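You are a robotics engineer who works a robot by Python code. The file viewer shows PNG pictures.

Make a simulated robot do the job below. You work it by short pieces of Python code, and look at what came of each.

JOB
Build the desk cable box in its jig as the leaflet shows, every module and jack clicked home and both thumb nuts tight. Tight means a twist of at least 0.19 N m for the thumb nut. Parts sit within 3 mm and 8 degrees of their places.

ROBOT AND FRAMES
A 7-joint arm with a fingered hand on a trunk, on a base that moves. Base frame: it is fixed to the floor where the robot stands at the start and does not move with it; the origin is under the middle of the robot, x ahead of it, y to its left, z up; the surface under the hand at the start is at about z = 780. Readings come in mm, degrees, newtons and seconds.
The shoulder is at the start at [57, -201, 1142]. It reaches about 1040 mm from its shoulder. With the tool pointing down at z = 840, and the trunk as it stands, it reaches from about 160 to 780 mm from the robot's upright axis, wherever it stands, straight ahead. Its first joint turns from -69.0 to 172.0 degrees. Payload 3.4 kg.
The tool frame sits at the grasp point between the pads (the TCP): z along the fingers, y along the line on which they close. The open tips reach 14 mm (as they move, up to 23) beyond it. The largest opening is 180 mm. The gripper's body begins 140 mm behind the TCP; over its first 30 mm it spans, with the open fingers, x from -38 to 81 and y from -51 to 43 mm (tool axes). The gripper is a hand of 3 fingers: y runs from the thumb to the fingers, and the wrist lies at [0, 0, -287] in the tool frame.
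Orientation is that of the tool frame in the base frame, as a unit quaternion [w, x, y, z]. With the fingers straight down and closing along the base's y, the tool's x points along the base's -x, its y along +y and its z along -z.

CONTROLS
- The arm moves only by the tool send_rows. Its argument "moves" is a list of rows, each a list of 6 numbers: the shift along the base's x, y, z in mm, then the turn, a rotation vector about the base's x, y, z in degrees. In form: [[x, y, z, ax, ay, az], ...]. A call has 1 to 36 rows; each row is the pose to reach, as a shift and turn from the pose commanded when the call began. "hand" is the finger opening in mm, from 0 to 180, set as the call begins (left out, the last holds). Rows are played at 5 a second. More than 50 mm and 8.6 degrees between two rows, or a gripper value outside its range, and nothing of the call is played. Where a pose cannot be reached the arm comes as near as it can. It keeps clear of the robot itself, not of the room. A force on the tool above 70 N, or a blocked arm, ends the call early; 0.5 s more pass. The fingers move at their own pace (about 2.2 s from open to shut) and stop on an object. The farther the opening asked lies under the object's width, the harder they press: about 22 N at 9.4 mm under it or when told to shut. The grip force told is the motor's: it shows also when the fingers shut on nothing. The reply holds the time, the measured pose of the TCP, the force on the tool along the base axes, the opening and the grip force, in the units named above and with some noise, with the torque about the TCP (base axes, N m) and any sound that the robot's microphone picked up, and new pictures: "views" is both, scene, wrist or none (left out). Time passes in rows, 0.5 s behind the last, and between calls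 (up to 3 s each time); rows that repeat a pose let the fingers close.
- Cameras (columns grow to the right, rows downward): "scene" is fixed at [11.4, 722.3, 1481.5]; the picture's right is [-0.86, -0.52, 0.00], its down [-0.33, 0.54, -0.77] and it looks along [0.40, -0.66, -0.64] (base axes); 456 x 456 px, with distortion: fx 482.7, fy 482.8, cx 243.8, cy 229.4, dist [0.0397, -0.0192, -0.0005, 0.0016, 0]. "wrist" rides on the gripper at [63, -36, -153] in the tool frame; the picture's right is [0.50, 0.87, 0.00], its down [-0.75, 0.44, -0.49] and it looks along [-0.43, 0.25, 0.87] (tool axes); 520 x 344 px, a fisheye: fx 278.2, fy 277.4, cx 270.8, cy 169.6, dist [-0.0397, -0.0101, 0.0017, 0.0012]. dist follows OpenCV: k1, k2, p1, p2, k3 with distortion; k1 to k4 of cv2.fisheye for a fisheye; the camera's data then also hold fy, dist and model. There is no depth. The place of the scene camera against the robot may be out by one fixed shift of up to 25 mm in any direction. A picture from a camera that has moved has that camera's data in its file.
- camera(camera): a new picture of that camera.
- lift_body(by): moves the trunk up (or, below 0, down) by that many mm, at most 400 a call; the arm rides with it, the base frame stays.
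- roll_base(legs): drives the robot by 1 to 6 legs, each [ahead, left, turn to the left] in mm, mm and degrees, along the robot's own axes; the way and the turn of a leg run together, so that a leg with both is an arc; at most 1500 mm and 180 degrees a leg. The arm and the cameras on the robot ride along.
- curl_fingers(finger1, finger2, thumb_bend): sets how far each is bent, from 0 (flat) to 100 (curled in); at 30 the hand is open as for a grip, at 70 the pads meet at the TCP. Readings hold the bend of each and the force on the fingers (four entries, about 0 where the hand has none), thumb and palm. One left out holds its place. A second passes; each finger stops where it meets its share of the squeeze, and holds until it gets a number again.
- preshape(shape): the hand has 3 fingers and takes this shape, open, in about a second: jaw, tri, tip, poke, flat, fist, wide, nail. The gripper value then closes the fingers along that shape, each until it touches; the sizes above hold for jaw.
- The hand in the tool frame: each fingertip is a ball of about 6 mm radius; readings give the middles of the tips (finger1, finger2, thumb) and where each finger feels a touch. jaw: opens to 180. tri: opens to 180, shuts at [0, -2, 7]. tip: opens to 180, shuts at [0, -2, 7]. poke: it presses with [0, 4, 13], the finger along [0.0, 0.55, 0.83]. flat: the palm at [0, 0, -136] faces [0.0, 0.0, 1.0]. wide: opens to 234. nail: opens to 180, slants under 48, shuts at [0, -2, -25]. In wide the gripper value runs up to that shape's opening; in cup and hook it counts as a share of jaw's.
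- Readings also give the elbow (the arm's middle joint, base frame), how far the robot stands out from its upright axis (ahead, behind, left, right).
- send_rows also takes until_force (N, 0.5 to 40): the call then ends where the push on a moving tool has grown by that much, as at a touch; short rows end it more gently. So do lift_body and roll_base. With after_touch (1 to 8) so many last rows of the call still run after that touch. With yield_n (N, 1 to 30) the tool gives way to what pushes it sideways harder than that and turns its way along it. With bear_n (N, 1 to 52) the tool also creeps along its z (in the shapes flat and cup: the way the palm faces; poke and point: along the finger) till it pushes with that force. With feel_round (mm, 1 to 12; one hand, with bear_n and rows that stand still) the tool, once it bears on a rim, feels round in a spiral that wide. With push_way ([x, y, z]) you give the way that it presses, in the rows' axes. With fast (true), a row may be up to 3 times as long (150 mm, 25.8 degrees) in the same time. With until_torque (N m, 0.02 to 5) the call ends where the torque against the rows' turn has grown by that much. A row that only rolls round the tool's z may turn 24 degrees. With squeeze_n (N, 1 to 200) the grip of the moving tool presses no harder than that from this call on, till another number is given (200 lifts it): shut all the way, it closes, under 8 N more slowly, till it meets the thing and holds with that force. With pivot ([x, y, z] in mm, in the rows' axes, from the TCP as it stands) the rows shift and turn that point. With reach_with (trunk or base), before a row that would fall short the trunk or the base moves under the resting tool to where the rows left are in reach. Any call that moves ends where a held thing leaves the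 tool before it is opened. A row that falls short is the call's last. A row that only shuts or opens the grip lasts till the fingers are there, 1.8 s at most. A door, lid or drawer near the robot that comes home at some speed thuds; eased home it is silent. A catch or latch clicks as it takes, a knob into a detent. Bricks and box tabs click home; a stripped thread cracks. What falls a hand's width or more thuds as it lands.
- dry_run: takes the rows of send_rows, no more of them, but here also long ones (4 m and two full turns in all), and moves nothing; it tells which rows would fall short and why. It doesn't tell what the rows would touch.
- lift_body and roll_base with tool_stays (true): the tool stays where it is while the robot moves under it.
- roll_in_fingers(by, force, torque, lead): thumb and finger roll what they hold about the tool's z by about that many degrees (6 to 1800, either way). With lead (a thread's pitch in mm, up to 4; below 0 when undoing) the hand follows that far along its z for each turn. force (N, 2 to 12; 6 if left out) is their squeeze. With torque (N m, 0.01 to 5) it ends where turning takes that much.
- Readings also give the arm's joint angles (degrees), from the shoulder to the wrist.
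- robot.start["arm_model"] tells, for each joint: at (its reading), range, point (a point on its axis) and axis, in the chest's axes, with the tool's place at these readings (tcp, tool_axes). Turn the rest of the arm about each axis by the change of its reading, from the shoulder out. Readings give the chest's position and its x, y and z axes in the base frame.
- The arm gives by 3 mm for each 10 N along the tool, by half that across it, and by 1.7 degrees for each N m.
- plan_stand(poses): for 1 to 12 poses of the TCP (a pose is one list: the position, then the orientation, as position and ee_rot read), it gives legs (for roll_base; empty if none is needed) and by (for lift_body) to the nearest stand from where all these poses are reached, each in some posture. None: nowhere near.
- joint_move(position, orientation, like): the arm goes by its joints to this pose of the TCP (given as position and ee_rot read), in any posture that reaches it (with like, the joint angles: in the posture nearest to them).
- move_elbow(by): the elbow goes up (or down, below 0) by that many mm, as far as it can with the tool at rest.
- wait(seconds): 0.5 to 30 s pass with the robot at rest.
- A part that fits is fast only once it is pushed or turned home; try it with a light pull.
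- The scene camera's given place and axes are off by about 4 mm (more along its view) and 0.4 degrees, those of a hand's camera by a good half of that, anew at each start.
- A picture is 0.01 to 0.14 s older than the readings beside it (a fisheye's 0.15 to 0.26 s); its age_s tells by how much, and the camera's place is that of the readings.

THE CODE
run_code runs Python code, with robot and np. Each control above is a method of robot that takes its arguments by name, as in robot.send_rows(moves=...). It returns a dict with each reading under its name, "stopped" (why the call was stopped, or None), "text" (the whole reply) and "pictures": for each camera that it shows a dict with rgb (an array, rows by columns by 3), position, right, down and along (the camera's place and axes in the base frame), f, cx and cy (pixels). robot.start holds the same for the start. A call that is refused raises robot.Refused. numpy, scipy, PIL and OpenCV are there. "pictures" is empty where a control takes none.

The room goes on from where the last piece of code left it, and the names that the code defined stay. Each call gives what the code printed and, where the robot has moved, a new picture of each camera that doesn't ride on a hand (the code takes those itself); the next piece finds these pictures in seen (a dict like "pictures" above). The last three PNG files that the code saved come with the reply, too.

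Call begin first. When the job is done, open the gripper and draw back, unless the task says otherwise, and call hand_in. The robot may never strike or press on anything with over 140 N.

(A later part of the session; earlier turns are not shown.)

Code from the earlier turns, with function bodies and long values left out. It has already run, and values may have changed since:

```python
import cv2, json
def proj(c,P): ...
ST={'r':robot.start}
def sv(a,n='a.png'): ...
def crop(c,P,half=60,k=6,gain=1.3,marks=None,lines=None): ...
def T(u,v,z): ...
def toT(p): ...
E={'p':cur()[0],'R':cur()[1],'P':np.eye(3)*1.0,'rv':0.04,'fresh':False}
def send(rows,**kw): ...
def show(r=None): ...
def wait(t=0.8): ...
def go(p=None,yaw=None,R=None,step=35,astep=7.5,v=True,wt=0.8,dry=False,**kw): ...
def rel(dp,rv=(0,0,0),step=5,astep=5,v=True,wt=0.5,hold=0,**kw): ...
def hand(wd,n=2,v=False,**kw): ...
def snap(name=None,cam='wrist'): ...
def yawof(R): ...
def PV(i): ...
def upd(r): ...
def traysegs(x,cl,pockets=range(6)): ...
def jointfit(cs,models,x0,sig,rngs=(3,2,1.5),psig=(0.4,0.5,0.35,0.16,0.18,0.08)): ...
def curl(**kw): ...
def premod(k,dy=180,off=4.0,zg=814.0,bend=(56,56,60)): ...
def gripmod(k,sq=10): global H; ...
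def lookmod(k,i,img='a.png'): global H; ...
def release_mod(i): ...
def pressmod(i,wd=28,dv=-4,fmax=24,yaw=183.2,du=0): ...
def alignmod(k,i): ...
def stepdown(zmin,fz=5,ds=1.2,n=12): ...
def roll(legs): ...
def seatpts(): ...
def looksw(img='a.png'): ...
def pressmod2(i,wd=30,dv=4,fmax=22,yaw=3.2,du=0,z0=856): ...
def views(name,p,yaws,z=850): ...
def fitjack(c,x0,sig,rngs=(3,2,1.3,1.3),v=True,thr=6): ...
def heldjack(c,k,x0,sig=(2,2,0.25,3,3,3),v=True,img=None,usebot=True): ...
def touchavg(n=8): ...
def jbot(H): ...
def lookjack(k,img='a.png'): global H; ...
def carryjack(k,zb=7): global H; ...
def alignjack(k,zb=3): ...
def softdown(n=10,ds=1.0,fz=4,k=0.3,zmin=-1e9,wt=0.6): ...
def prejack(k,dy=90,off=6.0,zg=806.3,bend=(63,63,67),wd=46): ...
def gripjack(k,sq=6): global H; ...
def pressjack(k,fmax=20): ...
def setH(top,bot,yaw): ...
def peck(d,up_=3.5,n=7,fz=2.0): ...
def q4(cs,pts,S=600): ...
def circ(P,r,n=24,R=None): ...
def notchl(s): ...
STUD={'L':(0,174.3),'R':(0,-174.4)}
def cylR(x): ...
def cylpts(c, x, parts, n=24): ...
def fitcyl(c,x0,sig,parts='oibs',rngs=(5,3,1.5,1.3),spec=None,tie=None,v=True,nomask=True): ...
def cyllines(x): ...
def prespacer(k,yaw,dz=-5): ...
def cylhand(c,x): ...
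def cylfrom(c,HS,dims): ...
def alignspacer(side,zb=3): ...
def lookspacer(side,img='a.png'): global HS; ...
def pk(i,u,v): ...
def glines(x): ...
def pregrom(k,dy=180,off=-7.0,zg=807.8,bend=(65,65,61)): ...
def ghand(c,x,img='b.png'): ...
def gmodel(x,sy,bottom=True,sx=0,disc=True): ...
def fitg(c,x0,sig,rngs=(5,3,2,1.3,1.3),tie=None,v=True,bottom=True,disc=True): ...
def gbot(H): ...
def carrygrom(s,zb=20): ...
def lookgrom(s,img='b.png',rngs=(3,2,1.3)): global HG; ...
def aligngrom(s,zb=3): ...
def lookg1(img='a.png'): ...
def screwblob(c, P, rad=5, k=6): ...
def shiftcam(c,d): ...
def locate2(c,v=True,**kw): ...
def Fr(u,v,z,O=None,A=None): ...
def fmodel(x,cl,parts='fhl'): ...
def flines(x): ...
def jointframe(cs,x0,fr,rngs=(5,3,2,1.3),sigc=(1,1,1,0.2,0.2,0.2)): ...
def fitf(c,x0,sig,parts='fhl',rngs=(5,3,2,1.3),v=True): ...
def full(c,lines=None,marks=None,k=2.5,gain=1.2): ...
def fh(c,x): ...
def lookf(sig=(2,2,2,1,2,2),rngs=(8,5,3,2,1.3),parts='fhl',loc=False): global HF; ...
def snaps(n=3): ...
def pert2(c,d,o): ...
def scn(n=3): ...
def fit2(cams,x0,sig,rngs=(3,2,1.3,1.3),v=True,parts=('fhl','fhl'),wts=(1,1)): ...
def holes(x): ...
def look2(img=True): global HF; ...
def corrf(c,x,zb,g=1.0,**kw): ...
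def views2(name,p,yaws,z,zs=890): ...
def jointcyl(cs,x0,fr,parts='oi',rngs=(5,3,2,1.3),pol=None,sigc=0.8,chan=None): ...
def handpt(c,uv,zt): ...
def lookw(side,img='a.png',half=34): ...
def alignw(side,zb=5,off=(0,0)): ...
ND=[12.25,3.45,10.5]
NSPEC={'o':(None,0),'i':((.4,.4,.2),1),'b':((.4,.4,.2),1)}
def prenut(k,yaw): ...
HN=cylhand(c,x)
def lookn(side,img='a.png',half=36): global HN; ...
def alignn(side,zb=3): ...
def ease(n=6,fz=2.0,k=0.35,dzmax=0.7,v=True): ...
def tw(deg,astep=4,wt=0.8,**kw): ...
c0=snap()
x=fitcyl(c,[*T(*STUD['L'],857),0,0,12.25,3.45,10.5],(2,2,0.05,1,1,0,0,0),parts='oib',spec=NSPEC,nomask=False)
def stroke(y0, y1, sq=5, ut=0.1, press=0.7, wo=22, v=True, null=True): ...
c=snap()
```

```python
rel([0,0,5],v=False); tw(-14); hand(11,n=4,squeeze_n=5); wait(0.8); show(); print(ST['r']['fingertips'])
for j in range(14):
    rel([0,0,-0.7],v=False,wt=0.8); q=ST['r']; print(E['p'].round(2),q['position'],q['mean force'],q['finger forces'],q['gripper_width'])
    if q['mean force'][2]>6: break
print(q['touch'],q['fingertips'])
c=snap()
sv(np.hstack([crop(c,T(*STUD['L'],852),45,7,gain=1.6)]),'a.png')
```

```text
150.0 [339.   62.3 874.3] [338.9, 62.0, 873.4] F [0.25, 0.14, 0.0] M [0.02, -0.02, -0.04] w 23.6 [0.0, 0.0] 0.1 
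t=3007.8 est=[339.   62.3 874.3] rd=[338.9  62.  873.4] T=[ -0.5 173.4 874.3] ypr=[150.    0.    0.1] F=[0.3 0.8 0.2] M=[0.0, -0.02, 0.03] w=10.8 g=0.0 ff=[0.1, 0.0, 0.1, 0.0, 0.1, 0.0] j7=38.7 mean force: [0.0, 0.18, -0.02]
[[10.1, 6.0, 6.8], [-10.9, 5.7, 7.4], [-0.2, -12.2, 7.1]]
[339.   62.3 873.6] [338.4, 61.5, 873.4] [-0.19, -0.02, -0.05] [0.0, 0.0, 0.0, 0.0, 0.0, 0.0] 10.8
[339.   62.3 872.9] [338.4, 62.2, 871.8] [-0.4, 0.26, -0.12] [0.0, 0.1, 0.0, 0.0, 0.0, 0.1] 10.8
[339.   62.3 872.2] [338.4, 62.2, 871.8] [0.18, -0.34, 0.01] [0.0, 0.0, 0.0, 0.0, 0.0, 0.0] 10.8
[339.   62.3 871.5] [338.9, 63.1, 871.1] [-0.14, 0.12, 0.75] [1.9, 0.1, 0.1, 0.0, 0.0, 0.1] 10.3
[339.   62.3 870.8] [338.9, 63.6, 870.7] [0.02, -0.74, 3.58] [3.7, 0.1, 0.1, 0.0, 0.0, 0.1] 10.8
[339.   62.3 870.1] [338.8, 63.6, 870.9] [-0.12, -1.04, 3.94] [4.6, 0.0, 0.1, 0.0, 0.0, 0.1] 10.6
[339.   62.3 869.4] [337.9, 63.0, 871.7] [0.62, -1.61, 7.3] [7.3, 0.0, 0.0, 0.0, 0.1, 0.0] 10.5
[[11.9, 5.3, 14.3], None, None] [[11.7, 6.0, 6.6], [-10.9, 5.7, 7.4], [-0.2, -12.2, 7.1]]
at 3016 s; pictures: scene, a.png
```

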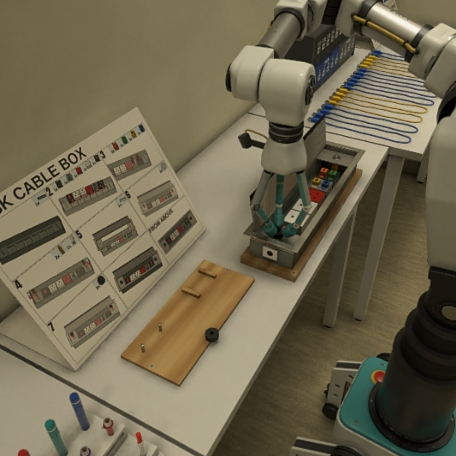

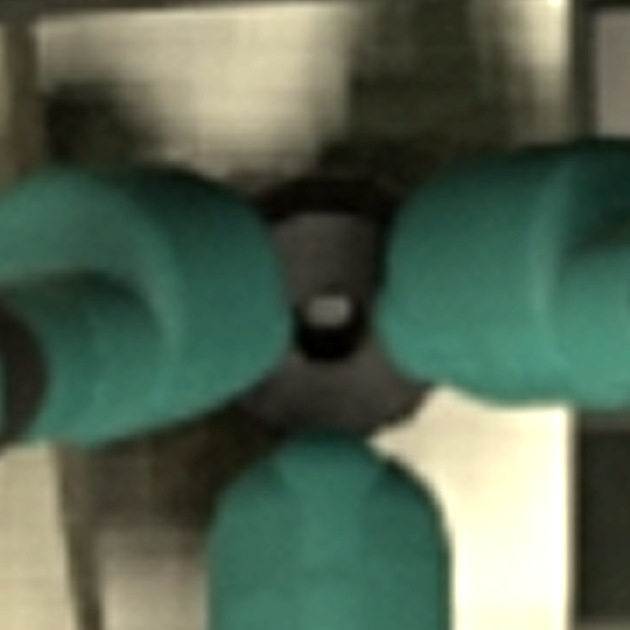

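```python
rel([0,0,5],v=False); hand(4,n=4,squeeze_n=5); rel([0.3,-0.3,-1.5],v=False); show(); print(ST['r']['fingertips'])
for j in range(14):
    rel([0,0,-0.7],v=False,wt=0.8); q=ST['r']; print(E['p'].round(2),q['position'],q['mean force'],q['finger forces'],q['gripper_width'])
    if q['mean force'][2]>6: break
print(q['touch'],q['fingertips'])
c=snap()
sv(np.hstack([crop(c,T(*STUD['L'],852),45,7,gain=1.6)]),'a.png')
```

```text
t=3019.9 est=[339.3  62.1 872.8] rd=[339.8  63.4 872.2] T=[ -0.2 173.2 872.8] ypr=[150.  -0.   0.] F=[0.2 0.1 0.4] M=[0.0, 0.01, -0.02] w=4.0 g=0.2 ff=[0.1, 0.1, 0.1, 0.0, 0.1, 0.0] j7=38.5 mean force: [0.23, 0.11, -0.27]
[[7.8, 3.9, 6.5], [-6.6, 3.7, 7.1], [0.1, -9.4, 6.7]]
[339.3  62.1 872.1] [339.3, 62.5, 871.5] [-0.46, -0.1, 0.91] [0.1, 0.9, 0.0, 0.0, 0.0, 0.1] 4.0
[339.3  62.1 871.4] [339.3, 62.5, 871.5] [-0.18, -0.02, 0.85] [0.1, 1.0, 0.0, 0.1, 0.0, 0.0] 4.2
[339.3  62.1 870.7] [339.5, 62.4, 871.3] [-0.35, -0.54, 1.87] [0.0, 2.0, 0.0, 0.0, 0.0, 0.0] 4.2
[339.3  62.1 870. ] [339.7, 62.3, 871.2] [-0.29, -0.14, 1.48] [0.5, 0.6, 0.0, 0.0, 0.5, 0.0] 4.7
[339.3  62.1 869.3] [339.4, 62.2, 871.3] [0.42, 0.55, 5.15] [1.8, 3.1, 0.0, 0.0, 0.1, 0.0] 3.8
[339.3  62.1 868.6] [341.7, 62.3, 871.6] [-0.1, 0.09, 5.14] [2.3, 2.7, 0.0, 0.0, 0.0, 0.1] 4.5
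[339.3  62.1 867.9] [339.9, 62.9, 871.4] [1.06, -0.57, 7.48] [4.9, 2.5, 0.0, 0.1, 0.0, 0.0] 4.7
[[6.9, 5.0, 14.2], [-7.1, 3.5, 14.2], None] [[8.0, 3.8, 6.8], [-7.0, 3.7, 7.2], [0.0, -9.3, 7.2]]
at 3030 s; pictures: scene, a.png
```

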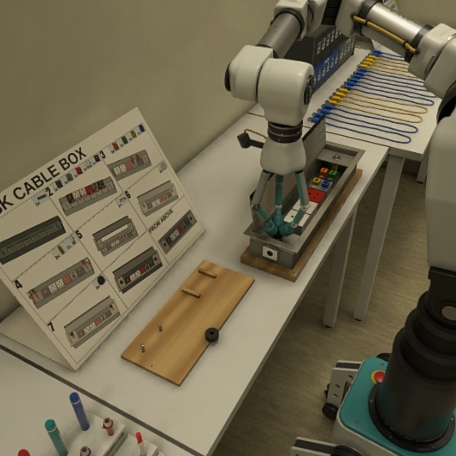

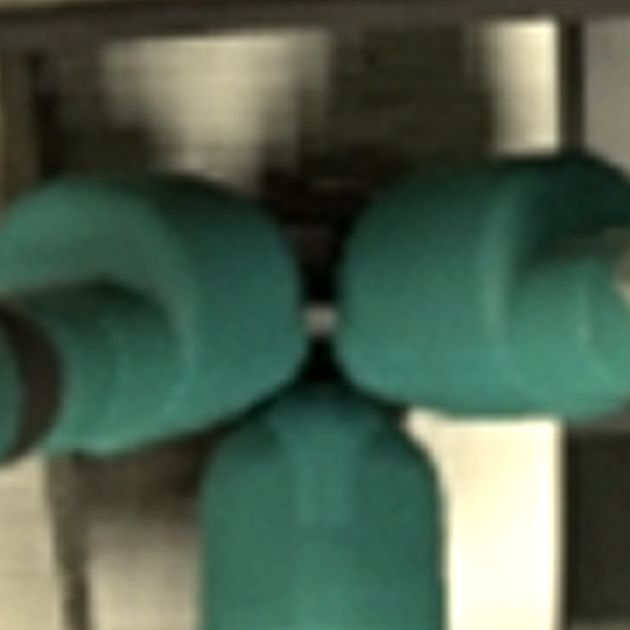

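```python
rel([0,0,6],v=False); hand(26,n=4); 
softdown(7,ds=0.95,fz=1.5)
hand(0,n=5,squeeze_n=5); wait(0.8); show(); q=ST['r']; print(q['touch'],q['fingertips'])
c=snap()
sv(np.hstack([crop(c,T(*STUD['L'],852),75,5,gain=1.6)]),'a.png')
```

```text
873.0 [338.3, 63.3, 873.4] [ 0.1  0.2 -0.1] [0.1, 0.0] 0.0
872.0 [339.2, 63.0, 872.0] [ 0.  -0.3 -0.3] [0.0, 0.1] 0.1
871.1 [339.4, 62.5, 871.5] [0.1 0.  0. ] [0.0, 0.0] 0.0
870.1 [339.2, 63.9, 870.3] [-0.  -0.2  0.1] [0.0, 0.0] 0.0
869.2 [339.4, 63.4, 869.5] [ 0.3 -0.1 -0.1] [0.1, 0.1] 0.0
868.3 [341.1, 64.0, 868.5] [-0.1 -0.3 -0.2] [0.1, 0.0] 0.0
867.3 [340.2, 62.8, 867.3] [0.  0.1 0.4] [0.0, 0.0] 0.0
t=3042.4 est=[339.3  62.4 867.3] rd=[339.4  63.2 868.3] T=[ -0.2 173.5 867.3] ypr=[150.  -0.   0.] F=[ 0.  -1.4  3.7] M=[-0.01, 0.03, 0.02] w=16.3 g=4.9 ff=[5.5, 5.2, 0.0, 0.0, 3.0, 0.1] j7=38.6 mean force: [-0.58, -1.38, 3.48] | touch: [[10.6, 5.3, 13.4], [-10.4, 6.1, 13.0], [3.4, -12.9, 13.6]]
[[10.6, 5.3, 13.4], [-10.4, 6.1, 13.0], [3.4, -12.9, 13.6]] [[10.9, 6.1, 6.4], [-10.4, 5.9, 5.4], [0.3, -10.8, 6.0]]
at 3042 s; pictures: scene, a.png
```

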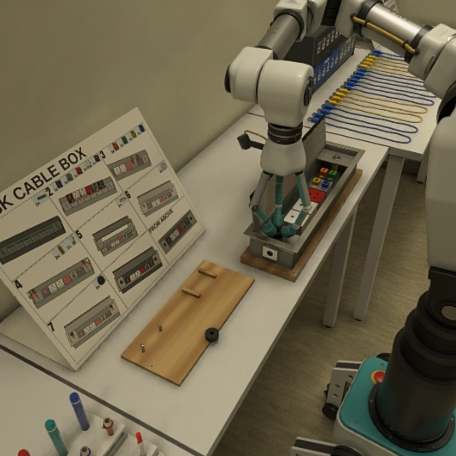

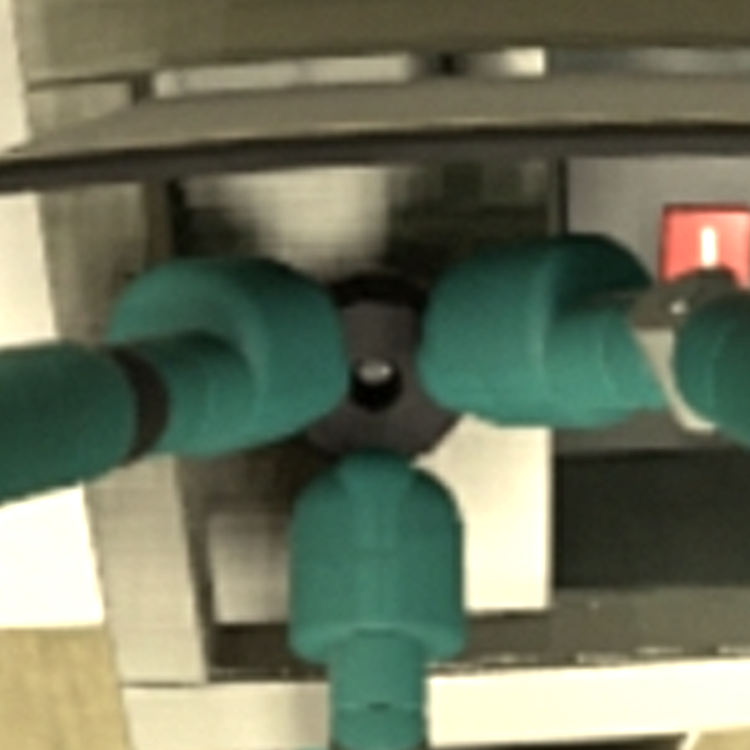

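```python
def stroke(y0,y1,sq=5,ut=0.12,wo=23,v=True,fz=2.8,lift=2.5,closed=False):
    if not closed: hand(0,n=3,squeeze_n=sq)
    wait(0.5); q0=ST['r']; F0=np.array(q0['mean force'])
    d=y1-yawof(E['R']); d=(d+180)%360-180
    r=rel([0,0,0],[0,0,d],astep=5,v=False,wt=0,until_torque=ut); st=r['stopped']; Mend=r['torque']
    wait(0.5); q=ST['r']; F=np.array(q['mean force']); ye=yawof(E['R']); zc=E['p'][2]
    qo=hand(wo,n=2)
    Fm=(F0+F)/2; lat=np.clip(Fm[:2]*0.12,-0.3,0.3); dz=float(np.clip((Fm[2]-fz)*0.12,-0.3,0.3))
    d=y0-yawof(E['R']); d=(d+180)%360-180; n=max(2,int(np.ceil(abs(d)/7)))
    rows=[[0,0,lift,0,0,0]]+[[*lat,lift,0,0,d*(i+1)/n] for i in range(n)]+[[*lat,dz,0,0,d]]
    q2=send(rows)
    rec=dict(t=q['time_s'],ye=ye,z=zc,F0=F0,F=F,M=(q0['torque'][2],Mend[2],q['torque'][2]),w=q['gripper_width'],st=st); SL.append(rec)
    if v: print(q['time_s'],round(ye,1),E['p'].round(1),'zr',q0['position'][2],q['position'][2],'F0',F0,'F',F,'Mz',*rec['M'],'w',q['gripper_width'],q['finger forces'][:2],q['finger forces'][4],'open',qo['finger forces'][:2],qo['finger forces'][4],'back',q2['finger forces'][:2],q2['finger forces'][4],st or '')
    return st
SL=[]
st=stroke(160,136,closed=True)
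for j in range(11):
    if st: break
    st=stroke(160,136)
c=snap()
sv(np.hstack([crop(c,T(*STUD['L'],852),45,7,gain=1.6)]),'a.png')
```

```text
3044.5 136.0 [339.2  62.4 867.5] zr 868.3 868.3 F0 [-0.  -0.9  3.8] F [-1.5 -0.3  4.5] Mz -0.04 0.02 0.02 w 16.0 [5.6, 5.2] 3.4 open [0.0, 0.0] 0.0 back [0.0, 0.0] 0.0 
3051.2 136.0 [339.1  62.4 867.5] zr 868.9 868.4 F0 [-0.7  0.2  1.9] F [-1.2  0.9  2.5] Mz 0.01 0.03 0.04 w 15.9 [6.5, 4.9] 3.7 open [0.0, 0.0] 0.0 back [0.0, 0.0] 0.2 
3057.7 136.0 [339.   62.5 867.5] zr 868.5 868.9 F0 [-0.3 -0.   3. ] F [-2.   2.1  2.6] Mz -0.01 0.0 0.06 w 16.5 [4.4, 5.2] 5.8 open [0.0, 0.0] 0.0 back [0.0, 0.0] 0.3 
3064.6 136.0 [339.   62.4 867.6] zr 869.1 869.1 F0 [ 0.1 -1.   2.6] F [ 0.5 -1.5  4.6] Mz -0.02 0.02 0.03 w 17.0 [7.8, 3.5] 2.9 open [0.1, 0.0] 0.0 back [0.1, 0.0] 0.1 
3071.4 136.0 [338.8  62.4 867.8] zr 868.3 868.5 F0 [-0.1 -0.5  3.6] F [-2.7  1.1  4.8] Mz 0.01 0.01 0.02 w 15.7 [6.0, 4.7] 5.5 open [0.0, 0.0] 0.0 back [0.0, 0.0] 0.0 
3078.2 136.0 [338.7  62.5 868. ] zr 869.0 869.2 F0 [-0.1  0.1  2.6] F [-1.3  0.7  5.2] Mz 0.01 0.05 0.02 w 12.5 [7.7, 5.3] 5.7 open [0.0, 0.0] 0.0 back [0.1, 0.1] 0.0 
3085.0 136.0 [338.7  62.5 868. ] zr 869.2 869.0 F0 [-0.2  0.5  2.9] F [ 0.2 -0.2  3.1] Mz -0.02 0.02 0.04 w 14.3 [6.0, 4.1] 6.2 open [0.1, 0.0] 0.0 back [0.5, 0.0] 0.0 
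3091.4 136.0 [338.7  62.8 867.9] zr 868.4 868.6 F0 [0.  1.3 3.2] F [-0.7  3.2 -0.7] Mz 0.02 0.01 0.01 w 16.3 [2.3, 2.9] 5.9 open [0.1, 0.0] 0.0 back [0.0, 0.1] 0.0 
3097.6 136.0 [338.7  62.7 867.9] zr 867.6 867.6 F0 [-0.5 -1.1  2.8] F [ 1.2 -0.8  2.8] Mz 0.06 0.01 0.02 w 15.4 [5.8, 3.2] 3.9 open [0.1, 0.0] 0.0 back [0.0, 0.0] 0.0 
3104.4 136.0 [338.8  62.7 867.9] zr 868.7 868.6 F0 [-0.2 -0.7  2.3] F [0.6 1.5 2.4] Mz 0.01 0.03 0.02 w 14.7 [5.6, 3.4] 6.1 open [0.0, 0.1] 0.1 back [0.0, 0.1] 0.1 
3111.2 136.0 [338.8  62.7 867.8] zr 867.7 868.1 F0 [ 0.1 -1.4  4.6] F [ 0.4  1.1 -0.3] Mz 0.0 0.02 0.05 w 14.9 [2.0, 1.9] 3.4 open [0.0, 0.0] 0.0 back [0.1, 0.0] 0.1 
3118.2 136.0 [338.5  62.4 868. ] zr 869.6 869.3 F0 [-3.6 -3.2  3.6] F [-4.  -2.   4.7] Mz -0.05 0.02 0.01 w 12.6 [4.3, 10.5] 0.0 open [0.0, 0.0] 0.1 back [0.0, 0.0] 0.1
at 3122 s; pictures: scene, a.png
```

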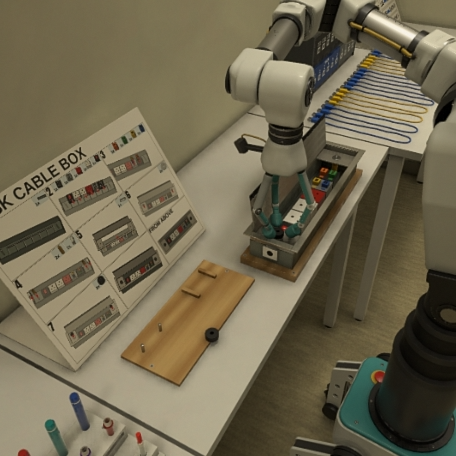

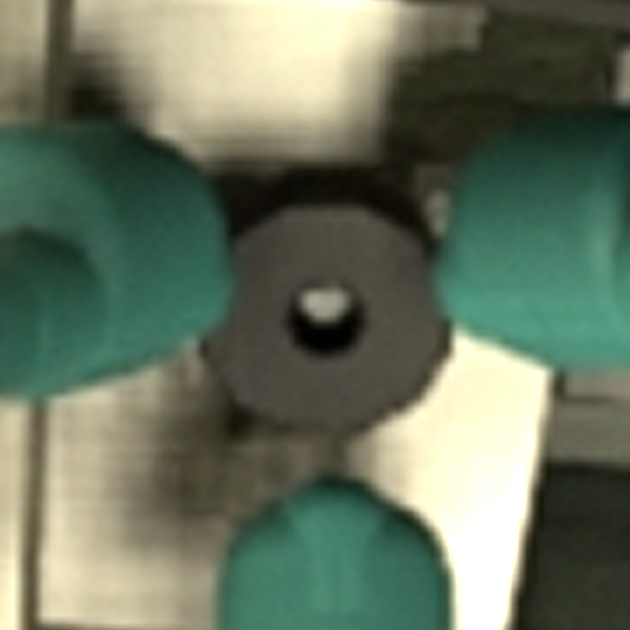

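```python
def clean(side,up=12,n=4):
    rel([0,0,up],v=False,wt=1.0); cs=[snap() for i in range(n)]
    c=dict(cs[-1]); c['rgb']=np.mean([k['rgb'].astype(float) for k in cs],0).round().astype(np.uint8)
    rel([0,0,-up],v=False,step=4,until_force=3); return c
cA=clean('L'); stroke(160,145); cB=clean('L'); stroke(160,145); cC=clean('L')
P=T(*STUD['L'],855)
def cr(c,half=30,k=8,gain=2.2):
    u,v=proj(cA,P)[0]; u0=int(u-half); v0=int(v-half)
    im=cv2.resize(c['rgb'][v0:v0+2*half,u0:u0+2*half],None,fx=k,fy=k,interpolation=cv2.INTER_CUBIC); return np.clip(im*gain,0,255).astype(np.uint8)
sv(np.hstack([cr(cA),cr(cB),cr(cC)]),'a.png')
```

```text
3129.3 145.0 [338.4  62.1 868.1] zr 869.4 869.4 F0 [ 0.2 -4.2  3.4] F [-2.4 -3.2  5.1] Mz 0.01 0.01 0.02 w 10.0 [7.5, 6.6] 0.0 open [0.1, 0.0] 0.0 back [0.0, 0.0] 0.1 
3140.8 145.0 [338.1  61.9 868.2] zr 869.0 869.5 F0 [-2.  -3.8  4. ] F [-1.9 -3.   2.3] Mz -0.02 0.03 0.01 w 9.7 [4.8, 9.3] 0.0 open [0.0, 0.0] 0.1 back [0.1, 0.0] 0.3
at 3148 s; pictures: scene, a.png
```

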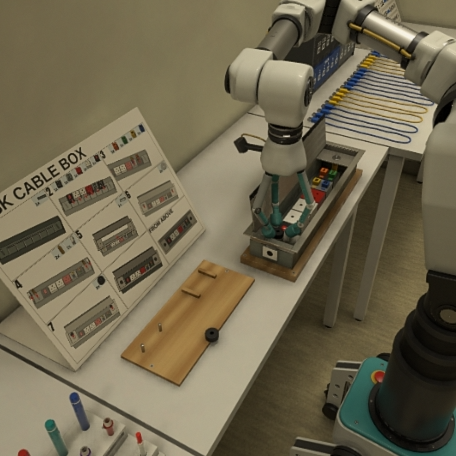

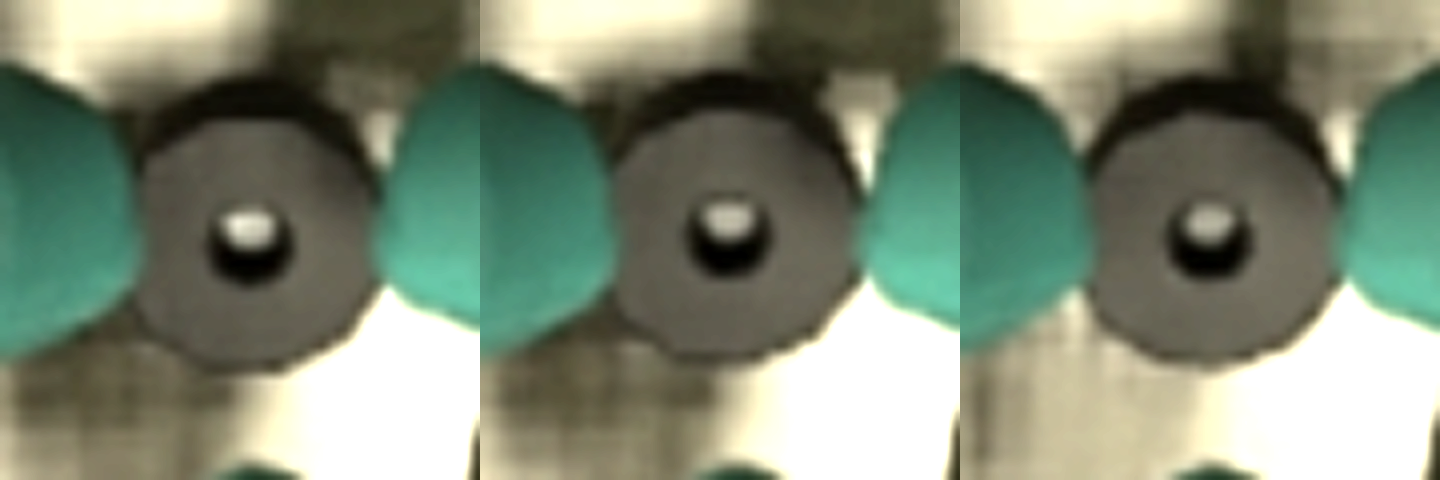

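```python
from scipy.ndimage import map_coordinates
def nutphase(c,side,z=857,v=True,img=None):
    x=fitcyl(c,[*T(*STUD[side],z),0,0,12.25,3.45,10.5],(2,2,0.05,0.01,0.01,0,0,0),parts='oi',spec=NSPEC,nomask=False,v=False)
    g=c['rgb'].astype(float); lum=g.mean(2); teal=(g[...,1]-g[...,0])
    A=np.radians(np.arange(0,360,2.)); rr=np.arange(10.3,14.2,0.05); out=[]
    for a in A:
        P=x[:3]+np.outer(rr,[np.cos(a),np.sin(a),0]); uv=proj(c,P)
        l=map_coordinates(lum,[uv[:,1],uv[:,0]],order=3); t=map_coordinates(teal,[uv[:,1],uv[:,0]],order=1)
        if t.max()>8: continue
        d=np.gradient(l); i=np.argmax(np.abs(d))
        if i<8 or i>len(rr)-9: continue
        w=np.clip(np.sign(d[i])*d-0.4*abs(d[i]),0,None); w[:max(0,i-16)]=0; w[i+17:]=0
        out.append((a,(w*rr).sum()/w.sum(),abs(d[i])))
    o=np.array(out); a=o[:,0]; r=o[:,1]
    from scipy.ndimage import gaussian_filter1d
    W=np.exp(-0.5*((((a[:,None]-a[None])+np.pi)%(2*np.pi)-np.pi)/np.radians(11))**2); res=r-(W@r)/W.sum(1); res=np.clip(res,-0.3,0.3)
    z_=(res*np.exp(12j*a)).mean(); ph=np.degrees(np.angle(z_))/12
    if v: print('centre',x[:2].round(2),'rel hand',(x[:3]-c['pose'][0]).round(2),'phase',round(ph,1),'amp',round(2*abs(z_),3),'n',len(a))
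    return ph,x
for c in (cA,cB,cC): nutphase(c,'L')
print(E['p'])
```

```text
centre [339.8  63.3] rel hand [  0.8   0.4 -23.2] phase -4.3 amp 0.202 n 111
centre [339.2  64. ] rel hand [  1.3   0.7 -23.6] phase 13.7 amp 0.053 n 113
centre [338.9  64. ] rel hand [  1.    0.5 -23.9] phase -12.4 amp 0.164 n 112
[338.2  61.9 868.2]
at 3148 s; pictures: none, as the robot has not moved
```

```python
CEN={'L':np.array([339.2,62.6])}
def stroke(y0,y1,sq=5,ut=0.12,wo=24,v=True,lift=3,closed=False,dz=0):
    if not closed: hand(0,n=3,squeeze_n=sq)
    wait(0.5); q0=ST['r']; F0=np.array(q0['mean force'])
    d=y1-yawof(E['R']); d=(d+180)%360-180
    r=rel([0,0,0],[0,0,d],astep=5,v=False,wt=0,until_torque=ut); st=r['stopped']; Mend=r['torque']
    wait(0.5); q=ST['r']; F=np.array(q['mean force']); ye=yawof(E['R']); zc=E['p'][2]
    qo=hand(wo,n=2)
    d=y0-yawof(E['R']); d=(d+180)%360-180; n=max(2,int(np.ceil(abs(d)/7)))
    rows=[[0,0,lift,0,0,0]]+[[0,0,lift,0,0,d*(i+1)/n] for i in range(n)]+[[0,0,dz,0,0,d]]
    q2=send(rows)
    rec=dict(t=q['time_s'],ye=ye,z=zc,F0=F0,F=F,M=(q0['torque'][2],Mend[2],q['torque'][2]),w=q['gripper_width'],st=st,touch=q.get('touch'),tips=q['fingertips'],zr=(q0['position'][2]+q['position'][2])/2); SL.append(rec)
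    if v: print(q['time_s'],round(ye,1),E['p'].round(1),'zr',q0['position'][2],q['position'][2],'F0',F0,'F',F,'Mz',*rec['M'],'w',q['gripper_width'],q['finger forces'][:2],q['finger forces'][4],'open',qo['finger forces'][:2],qo['finger forces'][4],'back',q2['finger forces'][:2],q2['finger forces'][4],st or '')
    return st
hand(25,n=3); go([*CEN['L'],866.8],155,step=2,until_force=2)
cs=[clean('L')]; nutphase(cs[-1],'L')
for j in range(4):
    stroke(155,145); print(SL[-1]['touch'],SL[-1]['tips']); cs.append(clean('L')); nutphase(cs[-1],'L')
cA=cs[0]; sv(np.hstack([cr(c,25,6) for c in cs]),'a.png')
```

```text
t=3150.0 est=[339.2  62.6 866.8] rd=[340.3  63.2 865.6] T=[ -0.2 173.7 866.8] ypr=[155.  -0.   0.] F=[-0.6 -0.1 -0.1] M=[0.03, -0.01, 0.0] w=25.3 g=0.0 ff=[0.0, 0.1, 0.1, 0.0, 0.0, 0.0] j7=34.4 mean force: [-0.08, 0.16, 0.11]
centre [339.8  63.7] rel hand [  1.3   1.3 -24.1] phase -12.8 amp 0.178 n 117
3157.1 145.0 [339.2  62.6 866.8] zr 867.1 867.1 F0 [-0.1 -0.8  3.9] F [-1.   0.4  2.9] Mz 0.04 0.04 0.03 w 17.4 [6.0, 4.7] 4.6 open [0.0, 0.1] 0.0 back [0.0, 0.0] 0.0 
[[11.7, 4.1, 12.6], [-10.0, 4.1, 12.6], [2.8, -13.0, 12.9]] [[11.1, 5.5, 6.4], [-11.0, 5.4, 5.8], [0.0, -12.7, 5.9]]
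centre [340.4  63.8] rel hand [  0.6   1.1 -23.3] phase 8.4 amp 0.093 n 114
3166.4 145.0 [339.1  62.6 866.8] zr 868.8 868.9 F0 [-0.3 -0.2  3.9] F [-1.   0.2  2.5] Mz 0.01 0.0 0.02 w 15.0 [5.6, 3.1] 5.2 open [0.0, 0.0] 0.0 back [0.1, 0.1] 0.0 
[[11.2, 5.0, 13.1], [-10.9, 3.8, 12.3], [-1.9, -14.0, 13.3]] [[10.8, 6.9, 6.7], [-9.8, 6.1, 5.5], [0.0, -11.7, 6.9]]
centre [339.3  63. ] rel hand [  0.    0.8 -22.9] phase -7.7 amp 0.033 n 116
3175.4 145.0 [339.1  62.5 866.9] zr 868.9 868.9 F0 [-0.4 -0.4  3.1] F [-1.6  0.9  2.2] Mz 0.03 0.02 0.02 w 15.6 [6.8, 4.4] 4.0 open [0.0, 0.0] 0.0 back [0.0, 0.0] 0.1 
[[11.5, 6.3, 12.7], [-9.5, 3.1, 12.8], [-1.6, -14.0, 13.0]] [[11.2, 7.0, 6.7], [-9.4, 4.5, 7.0], [-0.5, -13.5, 5.5]]
centre [341.3  63.2] rel hand [ -0.2   1.2 -22.6] phase -14.0 amp 0.166 n 120
3185.0 145.0 [339.2  62.5 866.9] zr 867.3 867.3 F0 [-0.2 -0.6  2.8] F [-0.2 -0.5  6.1] Mz -0.01 0.04 0.05 w 14.9 [7.8, 4.2] 4.7 open [0.1, 0.1] 0.1 back [0.0, 0.0] 0.2 
[[9.9, 7.1, 13.4], [-8.9, 6.9, 13.2], [0.1, -13.0, 13.0]] [[11.4, 6.7, 7.4], [-10.0, 6.1, 6.6], [-0.5, -12.1, 5.9]]
centre [340.   63.9] rel hand [ -0.    0.5 -22.9] phase 9.9 amp 0.16 n 123
at 3192 s; pictures: scene, a.png
```

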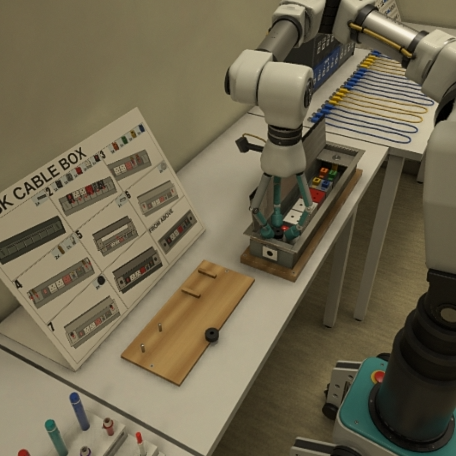

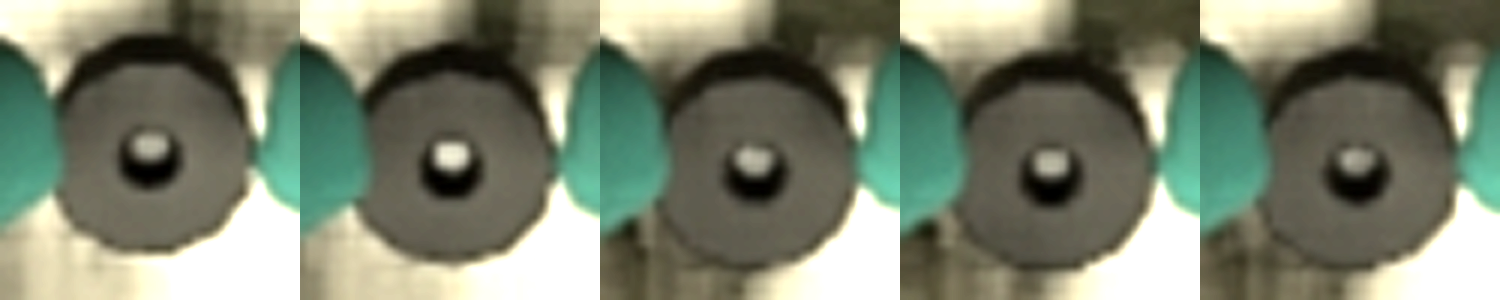

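```python
def run(n,y0,y1,fz=3.4,ut=0.12,sq=5,v=False):
    dz=0
    for j in range(n):
        st=stroke(y0,y1,dz=dz,ut=ut,sq=sq,v=v); s=SL[-1]
        Fz=(s['F0'][2]*0.7+s['F'][2]*0.3)
        dz=float(np.clip((Fz-fz)*0.08,-0.2,0.1))-0.05
        q=ST['r']
        if not v: print(s['t'],round(s['ye']),'z',round(s['z'],2),'zr',round(s['zr'],1),'F0',s['F0'],'F',s['F'],'M',*s['M'],'w',s['w'],'nt',sum(t is not None for t in s['touch']) if s['touch'] else 0,'back',q['finger forces'][:2],q['finger forces'][4],st or '')
        if st: return st
tw(4); rel([0.2,0.4,-0.1],v=False)
run(16,159,136)
c=clean('L'); nutphase(c,'L'); sv(np.hstack([cr(cs[0],25,8),cr(c,25,8)]),'a.png')
```

```text
159.0 [339.2  62.5 866.8] [339.8, 61.7, 866.3] F [0.03, -0.09, 0.1] M [0.02, 0.03, -0.01] w 23.4 [0.0, 0.1] 0.2 
3197.4 136 z 866.76 zr 868.5 F0 [-0.2 -0.1  4.3] F [-0.9  0.4  2.7] M -0.03 0.01 0.0 w 15.9 nt 3 back [0.1, 0.0] 0.0 
3203.8 136 z 866.81 zr 868.5 F0 [0.4 0.3 3.8] F [ 0.2 -0.   2.8] M -0.01 0.0 0.04 w 16.1 nt 3 back [0.1, 0.0] 0.1 
3210.3 136 z 866.79 zr 866.5 F0 [ 0.8 -1.3  5.6] F [-0.1 -0.5  5.6] M 0.03 0.0 0.02 w 18.5 nt 3 back [0.0, 0.0] 0.0 
3217.3 136 z 866.75 zr 868.8 F0 [ 0.1 -0.7  4.3] F [-0.1 -0.3  4.9] M 0.06 0.04 0.01 w 14.5 nt 3 back [0.0, 0.0] 0.0 
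3224.2 136 z 866.82 zr 867.5 F0 [-1.  -0.1  2.4] F [-1.5  2.7  2.6] M 0.05 0.04 0.06 w 13.7 nt 3 back [0.1, 0.0] 0.0 
3231.4 136 z 866.86 zr 869.0 F0 [ 0.3 -1.5  5.2] F [-1.2  0.1  4.5] M 0.02 0.02 0.07 w 13.7 nt 3 back [0.0, 0.0] 0.0 
3237.9 136 z 866.73 zr 868.8 F0 [0.6 0.9 3.7] F [0.9 1.4 2.7] M 0.01 0.07 0.03 w 13.8 nt 3 back [0.0, 0.0] 0.0 
3245.1 136 z 866.78 zr 868.5 F0 [-5.5 -0.8  2.2] F [-6.1 -0.3  4.5] M 0.01 -0.02 0.04 w 10.0 nt 1 back [0.0, 0.0] 0.0 
3252.9 136 z 866.73 zr 867.8 F0 [ 0.4 -1.5  3.9] F [-2.1  0.2  2.4] M -0.02 0.02 0.03 w 15.4 nt 3 back [0.0, 0.0] 0.0 
3259.5 136 z 866.64 zr 868.2 F0 [ 0.  -1.2  3.9] F [-0.1 -1.2  5.3] M -0.02 0.03 0.05 w 15.7 nt 3 back [0.0, 0.0] 0.0 
3266.1 136 z 866.6 zr 867.1 F0 [-0.7 -0.5  2.3] F [-1.8  0.   2.4] M 0.01 -0.01 0.04 w 17.1 nt 3 back [0.0, 0.0] 0.0 
3272.7 136 z 866.63 zr 867.8 F0 [-0.1  0.7  4.3] F [0.4 2.  2.5] M 0.0 0.07 0.03 w 14.7 nt 3 back [0.0, 0.0] 0.1 
3279.7 136 z 866.5 zr 867.0 F0 [-0.7 -0.6  2.1] F [-2.4 -1.3  3.2] M 0.04 0.04 0.05 w 16.8 nt 3 back [0.0, 0.0] 0.1 
3287.1 136 z 866.47 zr 867.3 F0 [0.1 0.4 3.5] F [-0.9  2.6  4.8] M 0.0 0.01 0.0 w 15.0 nt 3 back [0.1, 0.1] 0.0 
3294.3 136 z 866.38 zr 867.7 F0 [-0.   0.   3.8] F [ 0.1 -1.8  2.2] M -0.01 0.03 0.01 w 15.6 nt 3 back [0.0, 0.1] 0.0 
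3301.1 136 z 866.36 zr 867.5 F0 [-0.2  0.2  4.1] F [-1.8  2.8  2.7] M 0.01 0.02 0.0 w 14.9 nt 3 back [0.1, 0.1] 0.0 
centre [340.1  62.5] rel hand [  0.8   0.5 -22.9] phase -7.7 amp 0.183 n 119
at 3308 s; pictures: scene, a.png
```

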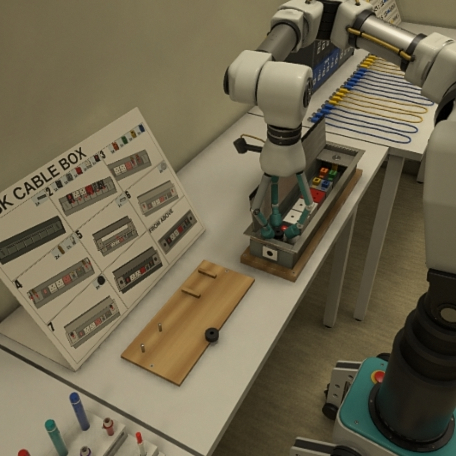

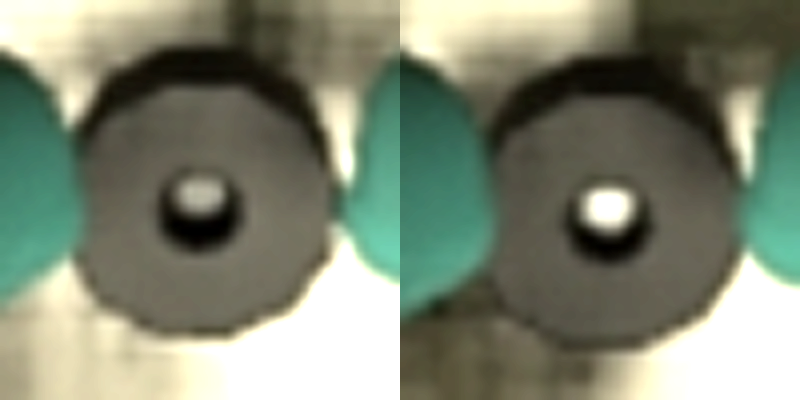

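```python
rel([0,0,-0.2],v=False)
run(24,159,136,fz=3.8)
c=clean('L'); nutphase(c,'L'); sv(np.hstack([cr(cs[0],25,8),cr(c,25,8)]),'a.png')
```

```text
3312.6 136 z 866.09 zr 867.8 F0 [ 0.7 -0.   3. ] F [ 0.4 -1.6  2.8] M 0.02 0.0 0.01 w 14.9 nt 3 back [0.1, 0.0] 0.1 
3319.0 136 z 866.18 zr 868.5 F0 [ 0.2 -0.9  2.5] F [ 1.6 -1.4  5.1] M 0.01 0.03 0.01 w 15.5 nt 3 back [0.0, 0.0] 0.1 
3325.9 136 z 866.06 zr 867.5 F0 [-0.  -0.4  4.1] F [-1.4  0.9  4.7] M -0.03 0.04 0.03 w 15.5 nt 3 back [0.2, 0.0] 0.0 
3333.1 136 z 865.97 zr 867.2 F0 [-0.1  0.2  3. ] F [-0.5  2.6  4.5] M 0.02 0.04 0.05 w 14.6 nt 3 back [0.0, 0.0] 0.0 
3339.6 136 z 865.96 zr 868.0 F0 [-0.5 -1.1  2.9] F [-1.7 -0.3  5.1] M 0.02 0.07 0.04 w 14.6 nt 3 back [0.0, 0.0] 0.0 
3346.8 136 z 865.88 zr 866.4 F0 [-0.  -0.8  4.1] F [-1.5 -0.3  2.8] M 0.02 0.01 0.05 w 16.9 nt 3 back [0.1, 0.1] 0.1 
3353.6 136 z 865.9 zr 867.8 F0 [-0.3  0.4  2.9] F [0.8 2.2 2.2] M -0.03 0.04 0.01 w 15.1 nt 3 back [0.1, 0.0] 0.0 
3360.3 136 z 865.84 zr 867.0 F0 [-0.2 -1.4  2.4] F [-0.1 -2.5  5.3] M 0.0 0.02 0.04 w 16.8 nt 3 back [0.0, 0.0] 0.3 
3367.6 136 z 865.71 zr 866.8 F0 [-0.2  0.   5. ] F [-0.8  0.5  4. ] M 0.01 0.0 0.02 w 16.6 nt 3 back [0.0, 0.1] 0.1 
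3374.5 136 z 865.61 zr 867.5 F0 [-0.1 -0.4  4. ] F [-2.2  0.3  2.8] M 0.01 0.02 0.01 w 15.8 nt 3 back [0.0, 0.0] 0.0 
3381.1 136 z 865.63 zr 866.2 F0 [-0.2 -0.5  3.2] F [-0.4 -2.   2.6] M 0.0 0.0 0.05 w 17.1 nt 3 back [0.0, 0.0] 0.1 
3387.7 136 z 865.56 zr 866.4 F0 [ 0.1 -0.5  4.2] F [-0.5  0.3  5.2] M 0.0 0.01 0.0 w 16.4 nt 3 back [0.1, 0.0] 0.0 
3394.6 136 z 865.5 zr 866.5 F0 [ 0.2 -0.4  3.7] F [-0.9  0.1  2.7] M 0.01 0.01 -0.01 w 16.5 nt 3 back [0.1, 0.0] 0.0 
3401.1 136 z 865.51 zr 866.0 F0 [-0.2 -0.1  4.2] F [-1.3  1.2  3. ] M 0.03 0.0 -0.01 w 17.3 nt 3 back [0.0, 0.0] 0.1 
3407.5 136 z 865.43 zr 866.2 F0 [-0.   0.1  3.1] F [0.2 2.1 5.3] M 0.0 0.02 0.02 w 17.1 nt 3 back [0.0, 0.0] 0.0 
3414.4 136 z 865.38 zr 866.5 F0 [0.1 0.1 3. ] F [-1.  -0.7  4.6] M 0.0 0.01 0.01 w 16.9 nt 3 back [0.0, 0.1] 0.0 
3421.1 136 z 865.4 zr 867.1 F0 [-0.1  0.4  2.7] F [-0.5  3.4  4.8] M -0.01 0.04 0.03 w 14.7 nt 3 back [0.0, 0.1] 0.0 
3428.2 136 z 865.33 zr 866.1 F0 [-0.6 -0.7  2.9] F [-0.6 -0.1  5.3] M 0.01 0.0 0.05 w 16.1 nt 3 back [0.1, 0.0] 0.0 
3435.1 136 z 865.33 zr 867.0 F0 [-0.6 -0.8  3.9] F [-1.3 -0.1  2.1] M -0.01 0.01 0.01 w 16.8 nt 3 back [0.0, 0.1] 0.0 
3441.4 136 z 865.27 zr 865.7 F0 [0.2 0.3 3.6] F [ 1.2 -2.   3.2] M 0.05 0.02 0.03 w 17.0 nt 3 back [0.0, 0.1] 0.0 
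3447.8 136 z 865.18 zr 866.5 F0 [ 0.6 -0.2  3.2] F [ 0.9 -1.8  4.7] M 0.01 0.04 0.01 w 16.6 nt 3 back [0.0, 0.0] 0.1 
3454.6 136 z 865.11 zr 866.2 F0 [-0.  -0.3  3.3] F [-1.8  1.5  4.4] M 0.0 0.03 0.01 w 15.5 nt 3 back [0.3, 0.1] 0.1 
3462.2 136 z 865.08 zr 865.7 F0 [ 0.3 -1.2  3.2] F [-1.2  0.8  2.5] M 0.01 0.0 0.05 w 15.6 nt 3 back [0.1, 0.0] 0.1 
3468.7 136 z 865.01 zr 865.7 F0 [-0.7 -1.3  4.1] F [0.9 1.4 2.8] M -0.02 0.0 0.05 w 17.3 nt 3 back [0.3, 0.0] 0.1 
centre [341.2  63.9] rel hand [  1.   -0.3 -20.2] phase -6.5 amp 0.156 n 122
at 3475 s; pictures: scene, a.png
```

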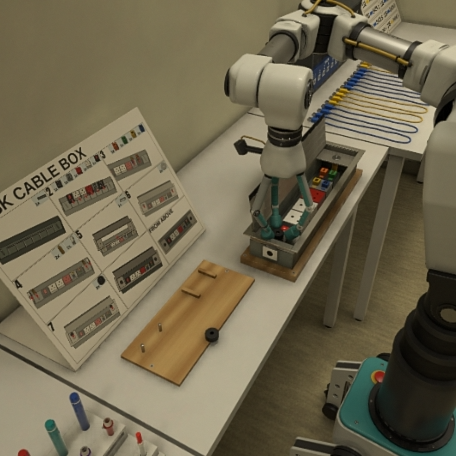

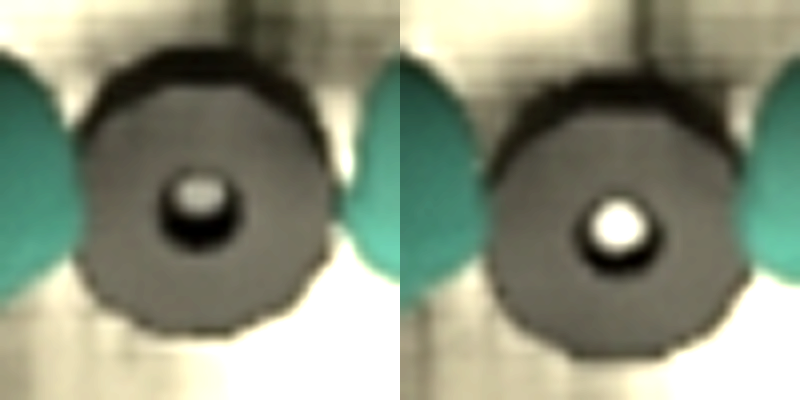

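```python
run(16,158,137,fz=3.8,ut=0.1)
c=clean('L'); nutphase(c,'L',z=854.5); sv(np.hstack([cr(cs[0],25,8),cr(c,25,8)]),'a.png')
```

```text
3479.3 137 z 864.76 zr 866.2 F0 [ 0.1 -1.2  4.8] F [-1.3 -0.1  5. ] M 0.01 0.0 0.06 w 16.1 nt 3 back [0.0, 0.1] 0.5 
3485.6 137 z 864.76 zr 865.2 F0 [-0.3 -0.7  3.5] F [-0.3 -1.8  3. ] M -0.01 0.03 0.03 w 19.1 nt 3 back [0.0, 0.0] 0.0 
3491.6 137 z 864.8 zr 865.6 F0 [-0.5  0.1  4.4] F [-1.1  0.4  2.8] M -0.01 0.09 0.06 w 15.7 nt 3 back [0.0, 0.0] 0.1 
3498.6 137 z 864.71 zr 866.8 F0 [-1.2  0.2  4.2] F [-1.6  1.1  4.8] M 0.03 0.08 0.03 w 14.5 nt 3 back [0.0, 0.0] 0.1 
3505.8 137 z 864.67 zr 866.4 F0 [-0.2  0.5  3.3] F [-0.6  1.9  6.3] M -0.02 0.06 0.05 w 12.9 nt 3 back [0.1, 0.0] 0.1 
3512.6 137 z 864.66 zr 865.4 F0 [0.3 0.4 3.9] F [ 0.7 -1.6  4.9] M 0.03 0.06 0.09 w 15.3 nt 3 back [0.1, 0.0] 0.2 
3520.2 137 z 864.65 zr 866.4 F0 [ 0.1 -0.1  5.1] F [-0.5 -2.3  5.3] M 0.01 0.07 0.07 w 16.0 nt 3 back [0.1, 0.0] 0.0 
3527.2 137 z 864.63 zr 865.9 F0 [-0.2  0.1  3.9] F [-0.6 -0.7  4.8] M 0.0 0.1 0.07 w 16.3 nt 3 back [0.1, 0.0] 0.0 
3534.3 137 z 864.7 zr 865.0 F0 [ 0.2 -0.7  2.7] F [ 0.7 -1.9  4.9] M 0.01 0.08 0.04 w 16.2 nt 3 back [0.1, 0.0] 0.1 
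3541.3 137 z 864.67 zr 865.0 F0 [-0.8 -1.3  4.1] F [0.2 1.2 4.8] M 0.04 0.1 0.07 w 17.1 nt 3 back [0.1, 0.0] 0.0 
3548.6 137 z 864.59 zr 865.0 F0 [-0.5 -0.8  4. ] F [ 0.  -1.6  2.5] M -0.01 0.07 0.09 w 19.3 nt 3 back [0.1, 0.1] 0.1 
3555.8 137 z 864.66 zr 866.0 F0 [-0.9  0.4  3.2] F [-0.4 -0.2  2.8] M -0.01 0.06 0.08 w 17.7 nt 3 back [0.1, 0.1] 0.0 
3562.9 137 z 864.59 zr 865.0 F0 [-0.6 -0.   4.5] F [-0.9 -0.5  4.8] M 0.0 0.06 0.08 w 16.0 nt 3 back [0.1, 0.0] 0.1 
3570.0 137 z 864.49 zr 865.0 F0 [-0.4 -0.5  5.5] F [ 0.1 -1.7  5.1] M 0.02 0.07 0.11 w 15.9 nt 3 back [0.0, 0.2] 0.1 
3576.3 137 z 864.43 zr 864.4 F0 [-0.5  0.   1. ] F [ 0.1 -1.4  4.8] M -0.02 0.02 0.06 w 16.9 nt 3 back [0.0, 0.0] 0.0 
3583.6 137 z 864.48 zr 865.2 F0 [0.2 0.  4.2] F [-0.5 -0.   4.7] M -0.01 0.07 0.09 w 18.3 nt 3 back [0.1, 0.0] 0.0 
centre [340.9  63. ] rel hand [  0.7  -0.8 -21.4] phase 11.9 amp 0.131 n 123
at 3590 s; pictures: scene, a.png
```

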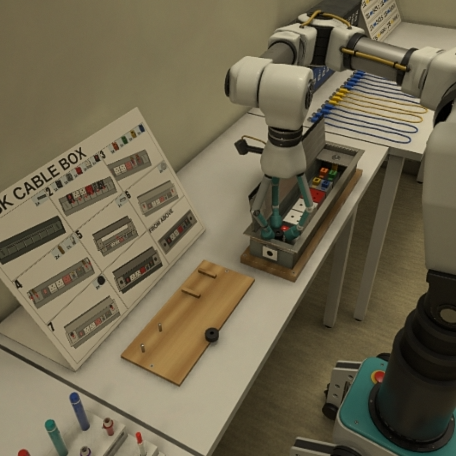

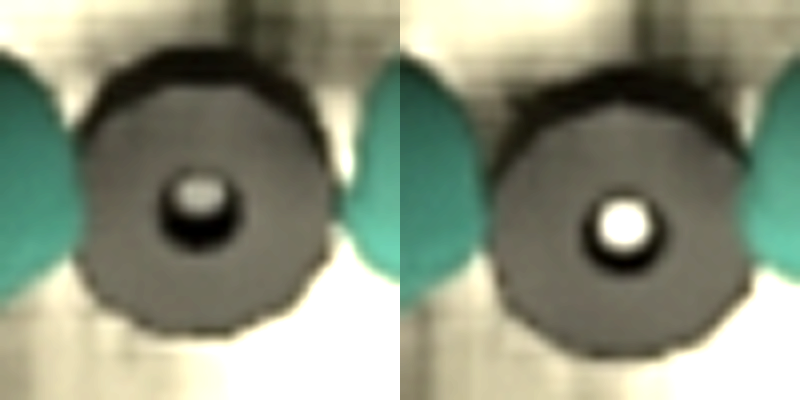

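```python
print(ST['r']['joint angles'],ST['r']['elbow'])
def mz(n=4):
    M=[];F=[]
    for i in range(n):
        wait(0.5); M.append(ST['r']['torque']); F.append(ST['r']['mean force'])
    return np.mean(M,0),np.mean(F,0)
def tight(y1,lim=0.25,st=3,n=4):
    while yawof(E['R'])%360>y1+0.5:
        rel([0,0,0],[0,0,-st],astep=st,v=False,wt=0); M,F=mz(n); q=ST['r']
        print(round(yawof(E['R'])%360,1),'M',np.round(M,3).tolist(),'F',F.round(1),'w',q['gripper_width'],q['finger forces'][:2],q['finger forces'][4],q['position'])
        if M[2]-M0[2]>lim: break
    print(q.get('touch'),q['fingertips'])
M0,_=mz(10); print('M0',np.round(M0,3).tolist())
rel([0,0,-1.2],v=False,until_force=3); show()
hand(0,n=5,squeeze_n=12); M,F=mz(); print(np.round(M,3).tolist(),F); show()
tight(137)
```

```text
[101.1, 15.5, -84.3, 117.0, -86.2, 94.8, 33.5] [437.4, -274.1, 1118.0]
M0 [0.007, 0.002, 0.001]
t=3596.5 est=[339.3  63.3 862.9] rd=[337.9  63.6 862.3] T=[ -0.1 174.4 862.9] ypr=[158.   -0.   -0.1] F=[-0.2 -0.1  0.2] M=[-0.03, 0.02, 0.02] w=23.2 g=0.1 ff=[0.0, 0.1, 0.1, 0.1, 0.3, 0.0] j7=33.4 mean force: [0.19, -0.35, -0.09]
[-0.073, 0.032, -0.02] [-0.2  0.   4.9]
t=3600.1 est=[339.3  63.3 862.9] rd=[338.   63.3 864.4] T=[ -0.1 174.4 862.9] ypr=[158.   -0.   -0.1] F=[-0.9 -0.9  4.6] M=[-0.07, 0.0, -0.02] w=19.7 g=12.2 ff=[15.8, 12.6, 0.0, 0.1, 12.4, 0.0] j7=33.4 mean force: [-0.12, 0.17, 4.79] | touch: [[12.3, 3.5, 11.6], [-8.6, 6.4, 12.3], [3.0, -13.1, 11.9]]
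155.0 M [-0.062, 0.0, 0.062] F [-1.1  0.7  4.4] w 20.1 [15.6, 9.6] 13.3 [337.7, 63.5, 864.4]
152.0 M [-0.052, -0.025, 0.11] F [-0.7  0.5  4.4] w 20.1 [16.2, 8.5] 14.1 [337.7, 63.1, 864.2]
149.0 M [-0.07, -0.065, 0.105] F [-0.2  0.6  4.5] w 20.1 [16.2, 8.3] 14.2 [337.6, 63.2, 864.2]
146.0 M [-0.065, -0.038, 0.105] F [-0.3  0.4  4.6] w 20.1 [16.2, 8.2] 14.2 [337.6, 63.3, 864.2]
143.0 M [-0.073, -0.055, 0.12] F [-0.3  0.6  4.4] w 20.1 [16.1, 8.1] 14.4 [337.6, 63.5, 864.2]
140.0 M [-0.005, -0.04, 0.118] F [-0.3  2.9  4. ] w 20.3 [14.8, 7.5] 15.5 [337.4, 63.2, 864.2]
137.0 M [-0.022, -0.017, 0.122] F [-1.1  2.3  4.3] w 20.3 [15.0, 8.2] 15.2 [337.4, 63.5, 864.2]
[[12.0, 6.2, 12.2], [-8.6, 6.2, 12.1], [2.8, -13.8, 12.2]] [[11.9, 4.1, 6.0], [-9.3, 5.0, 4.8], [0.3, -12.8, 5.7]]
at 3619 s; pictures: scene
```

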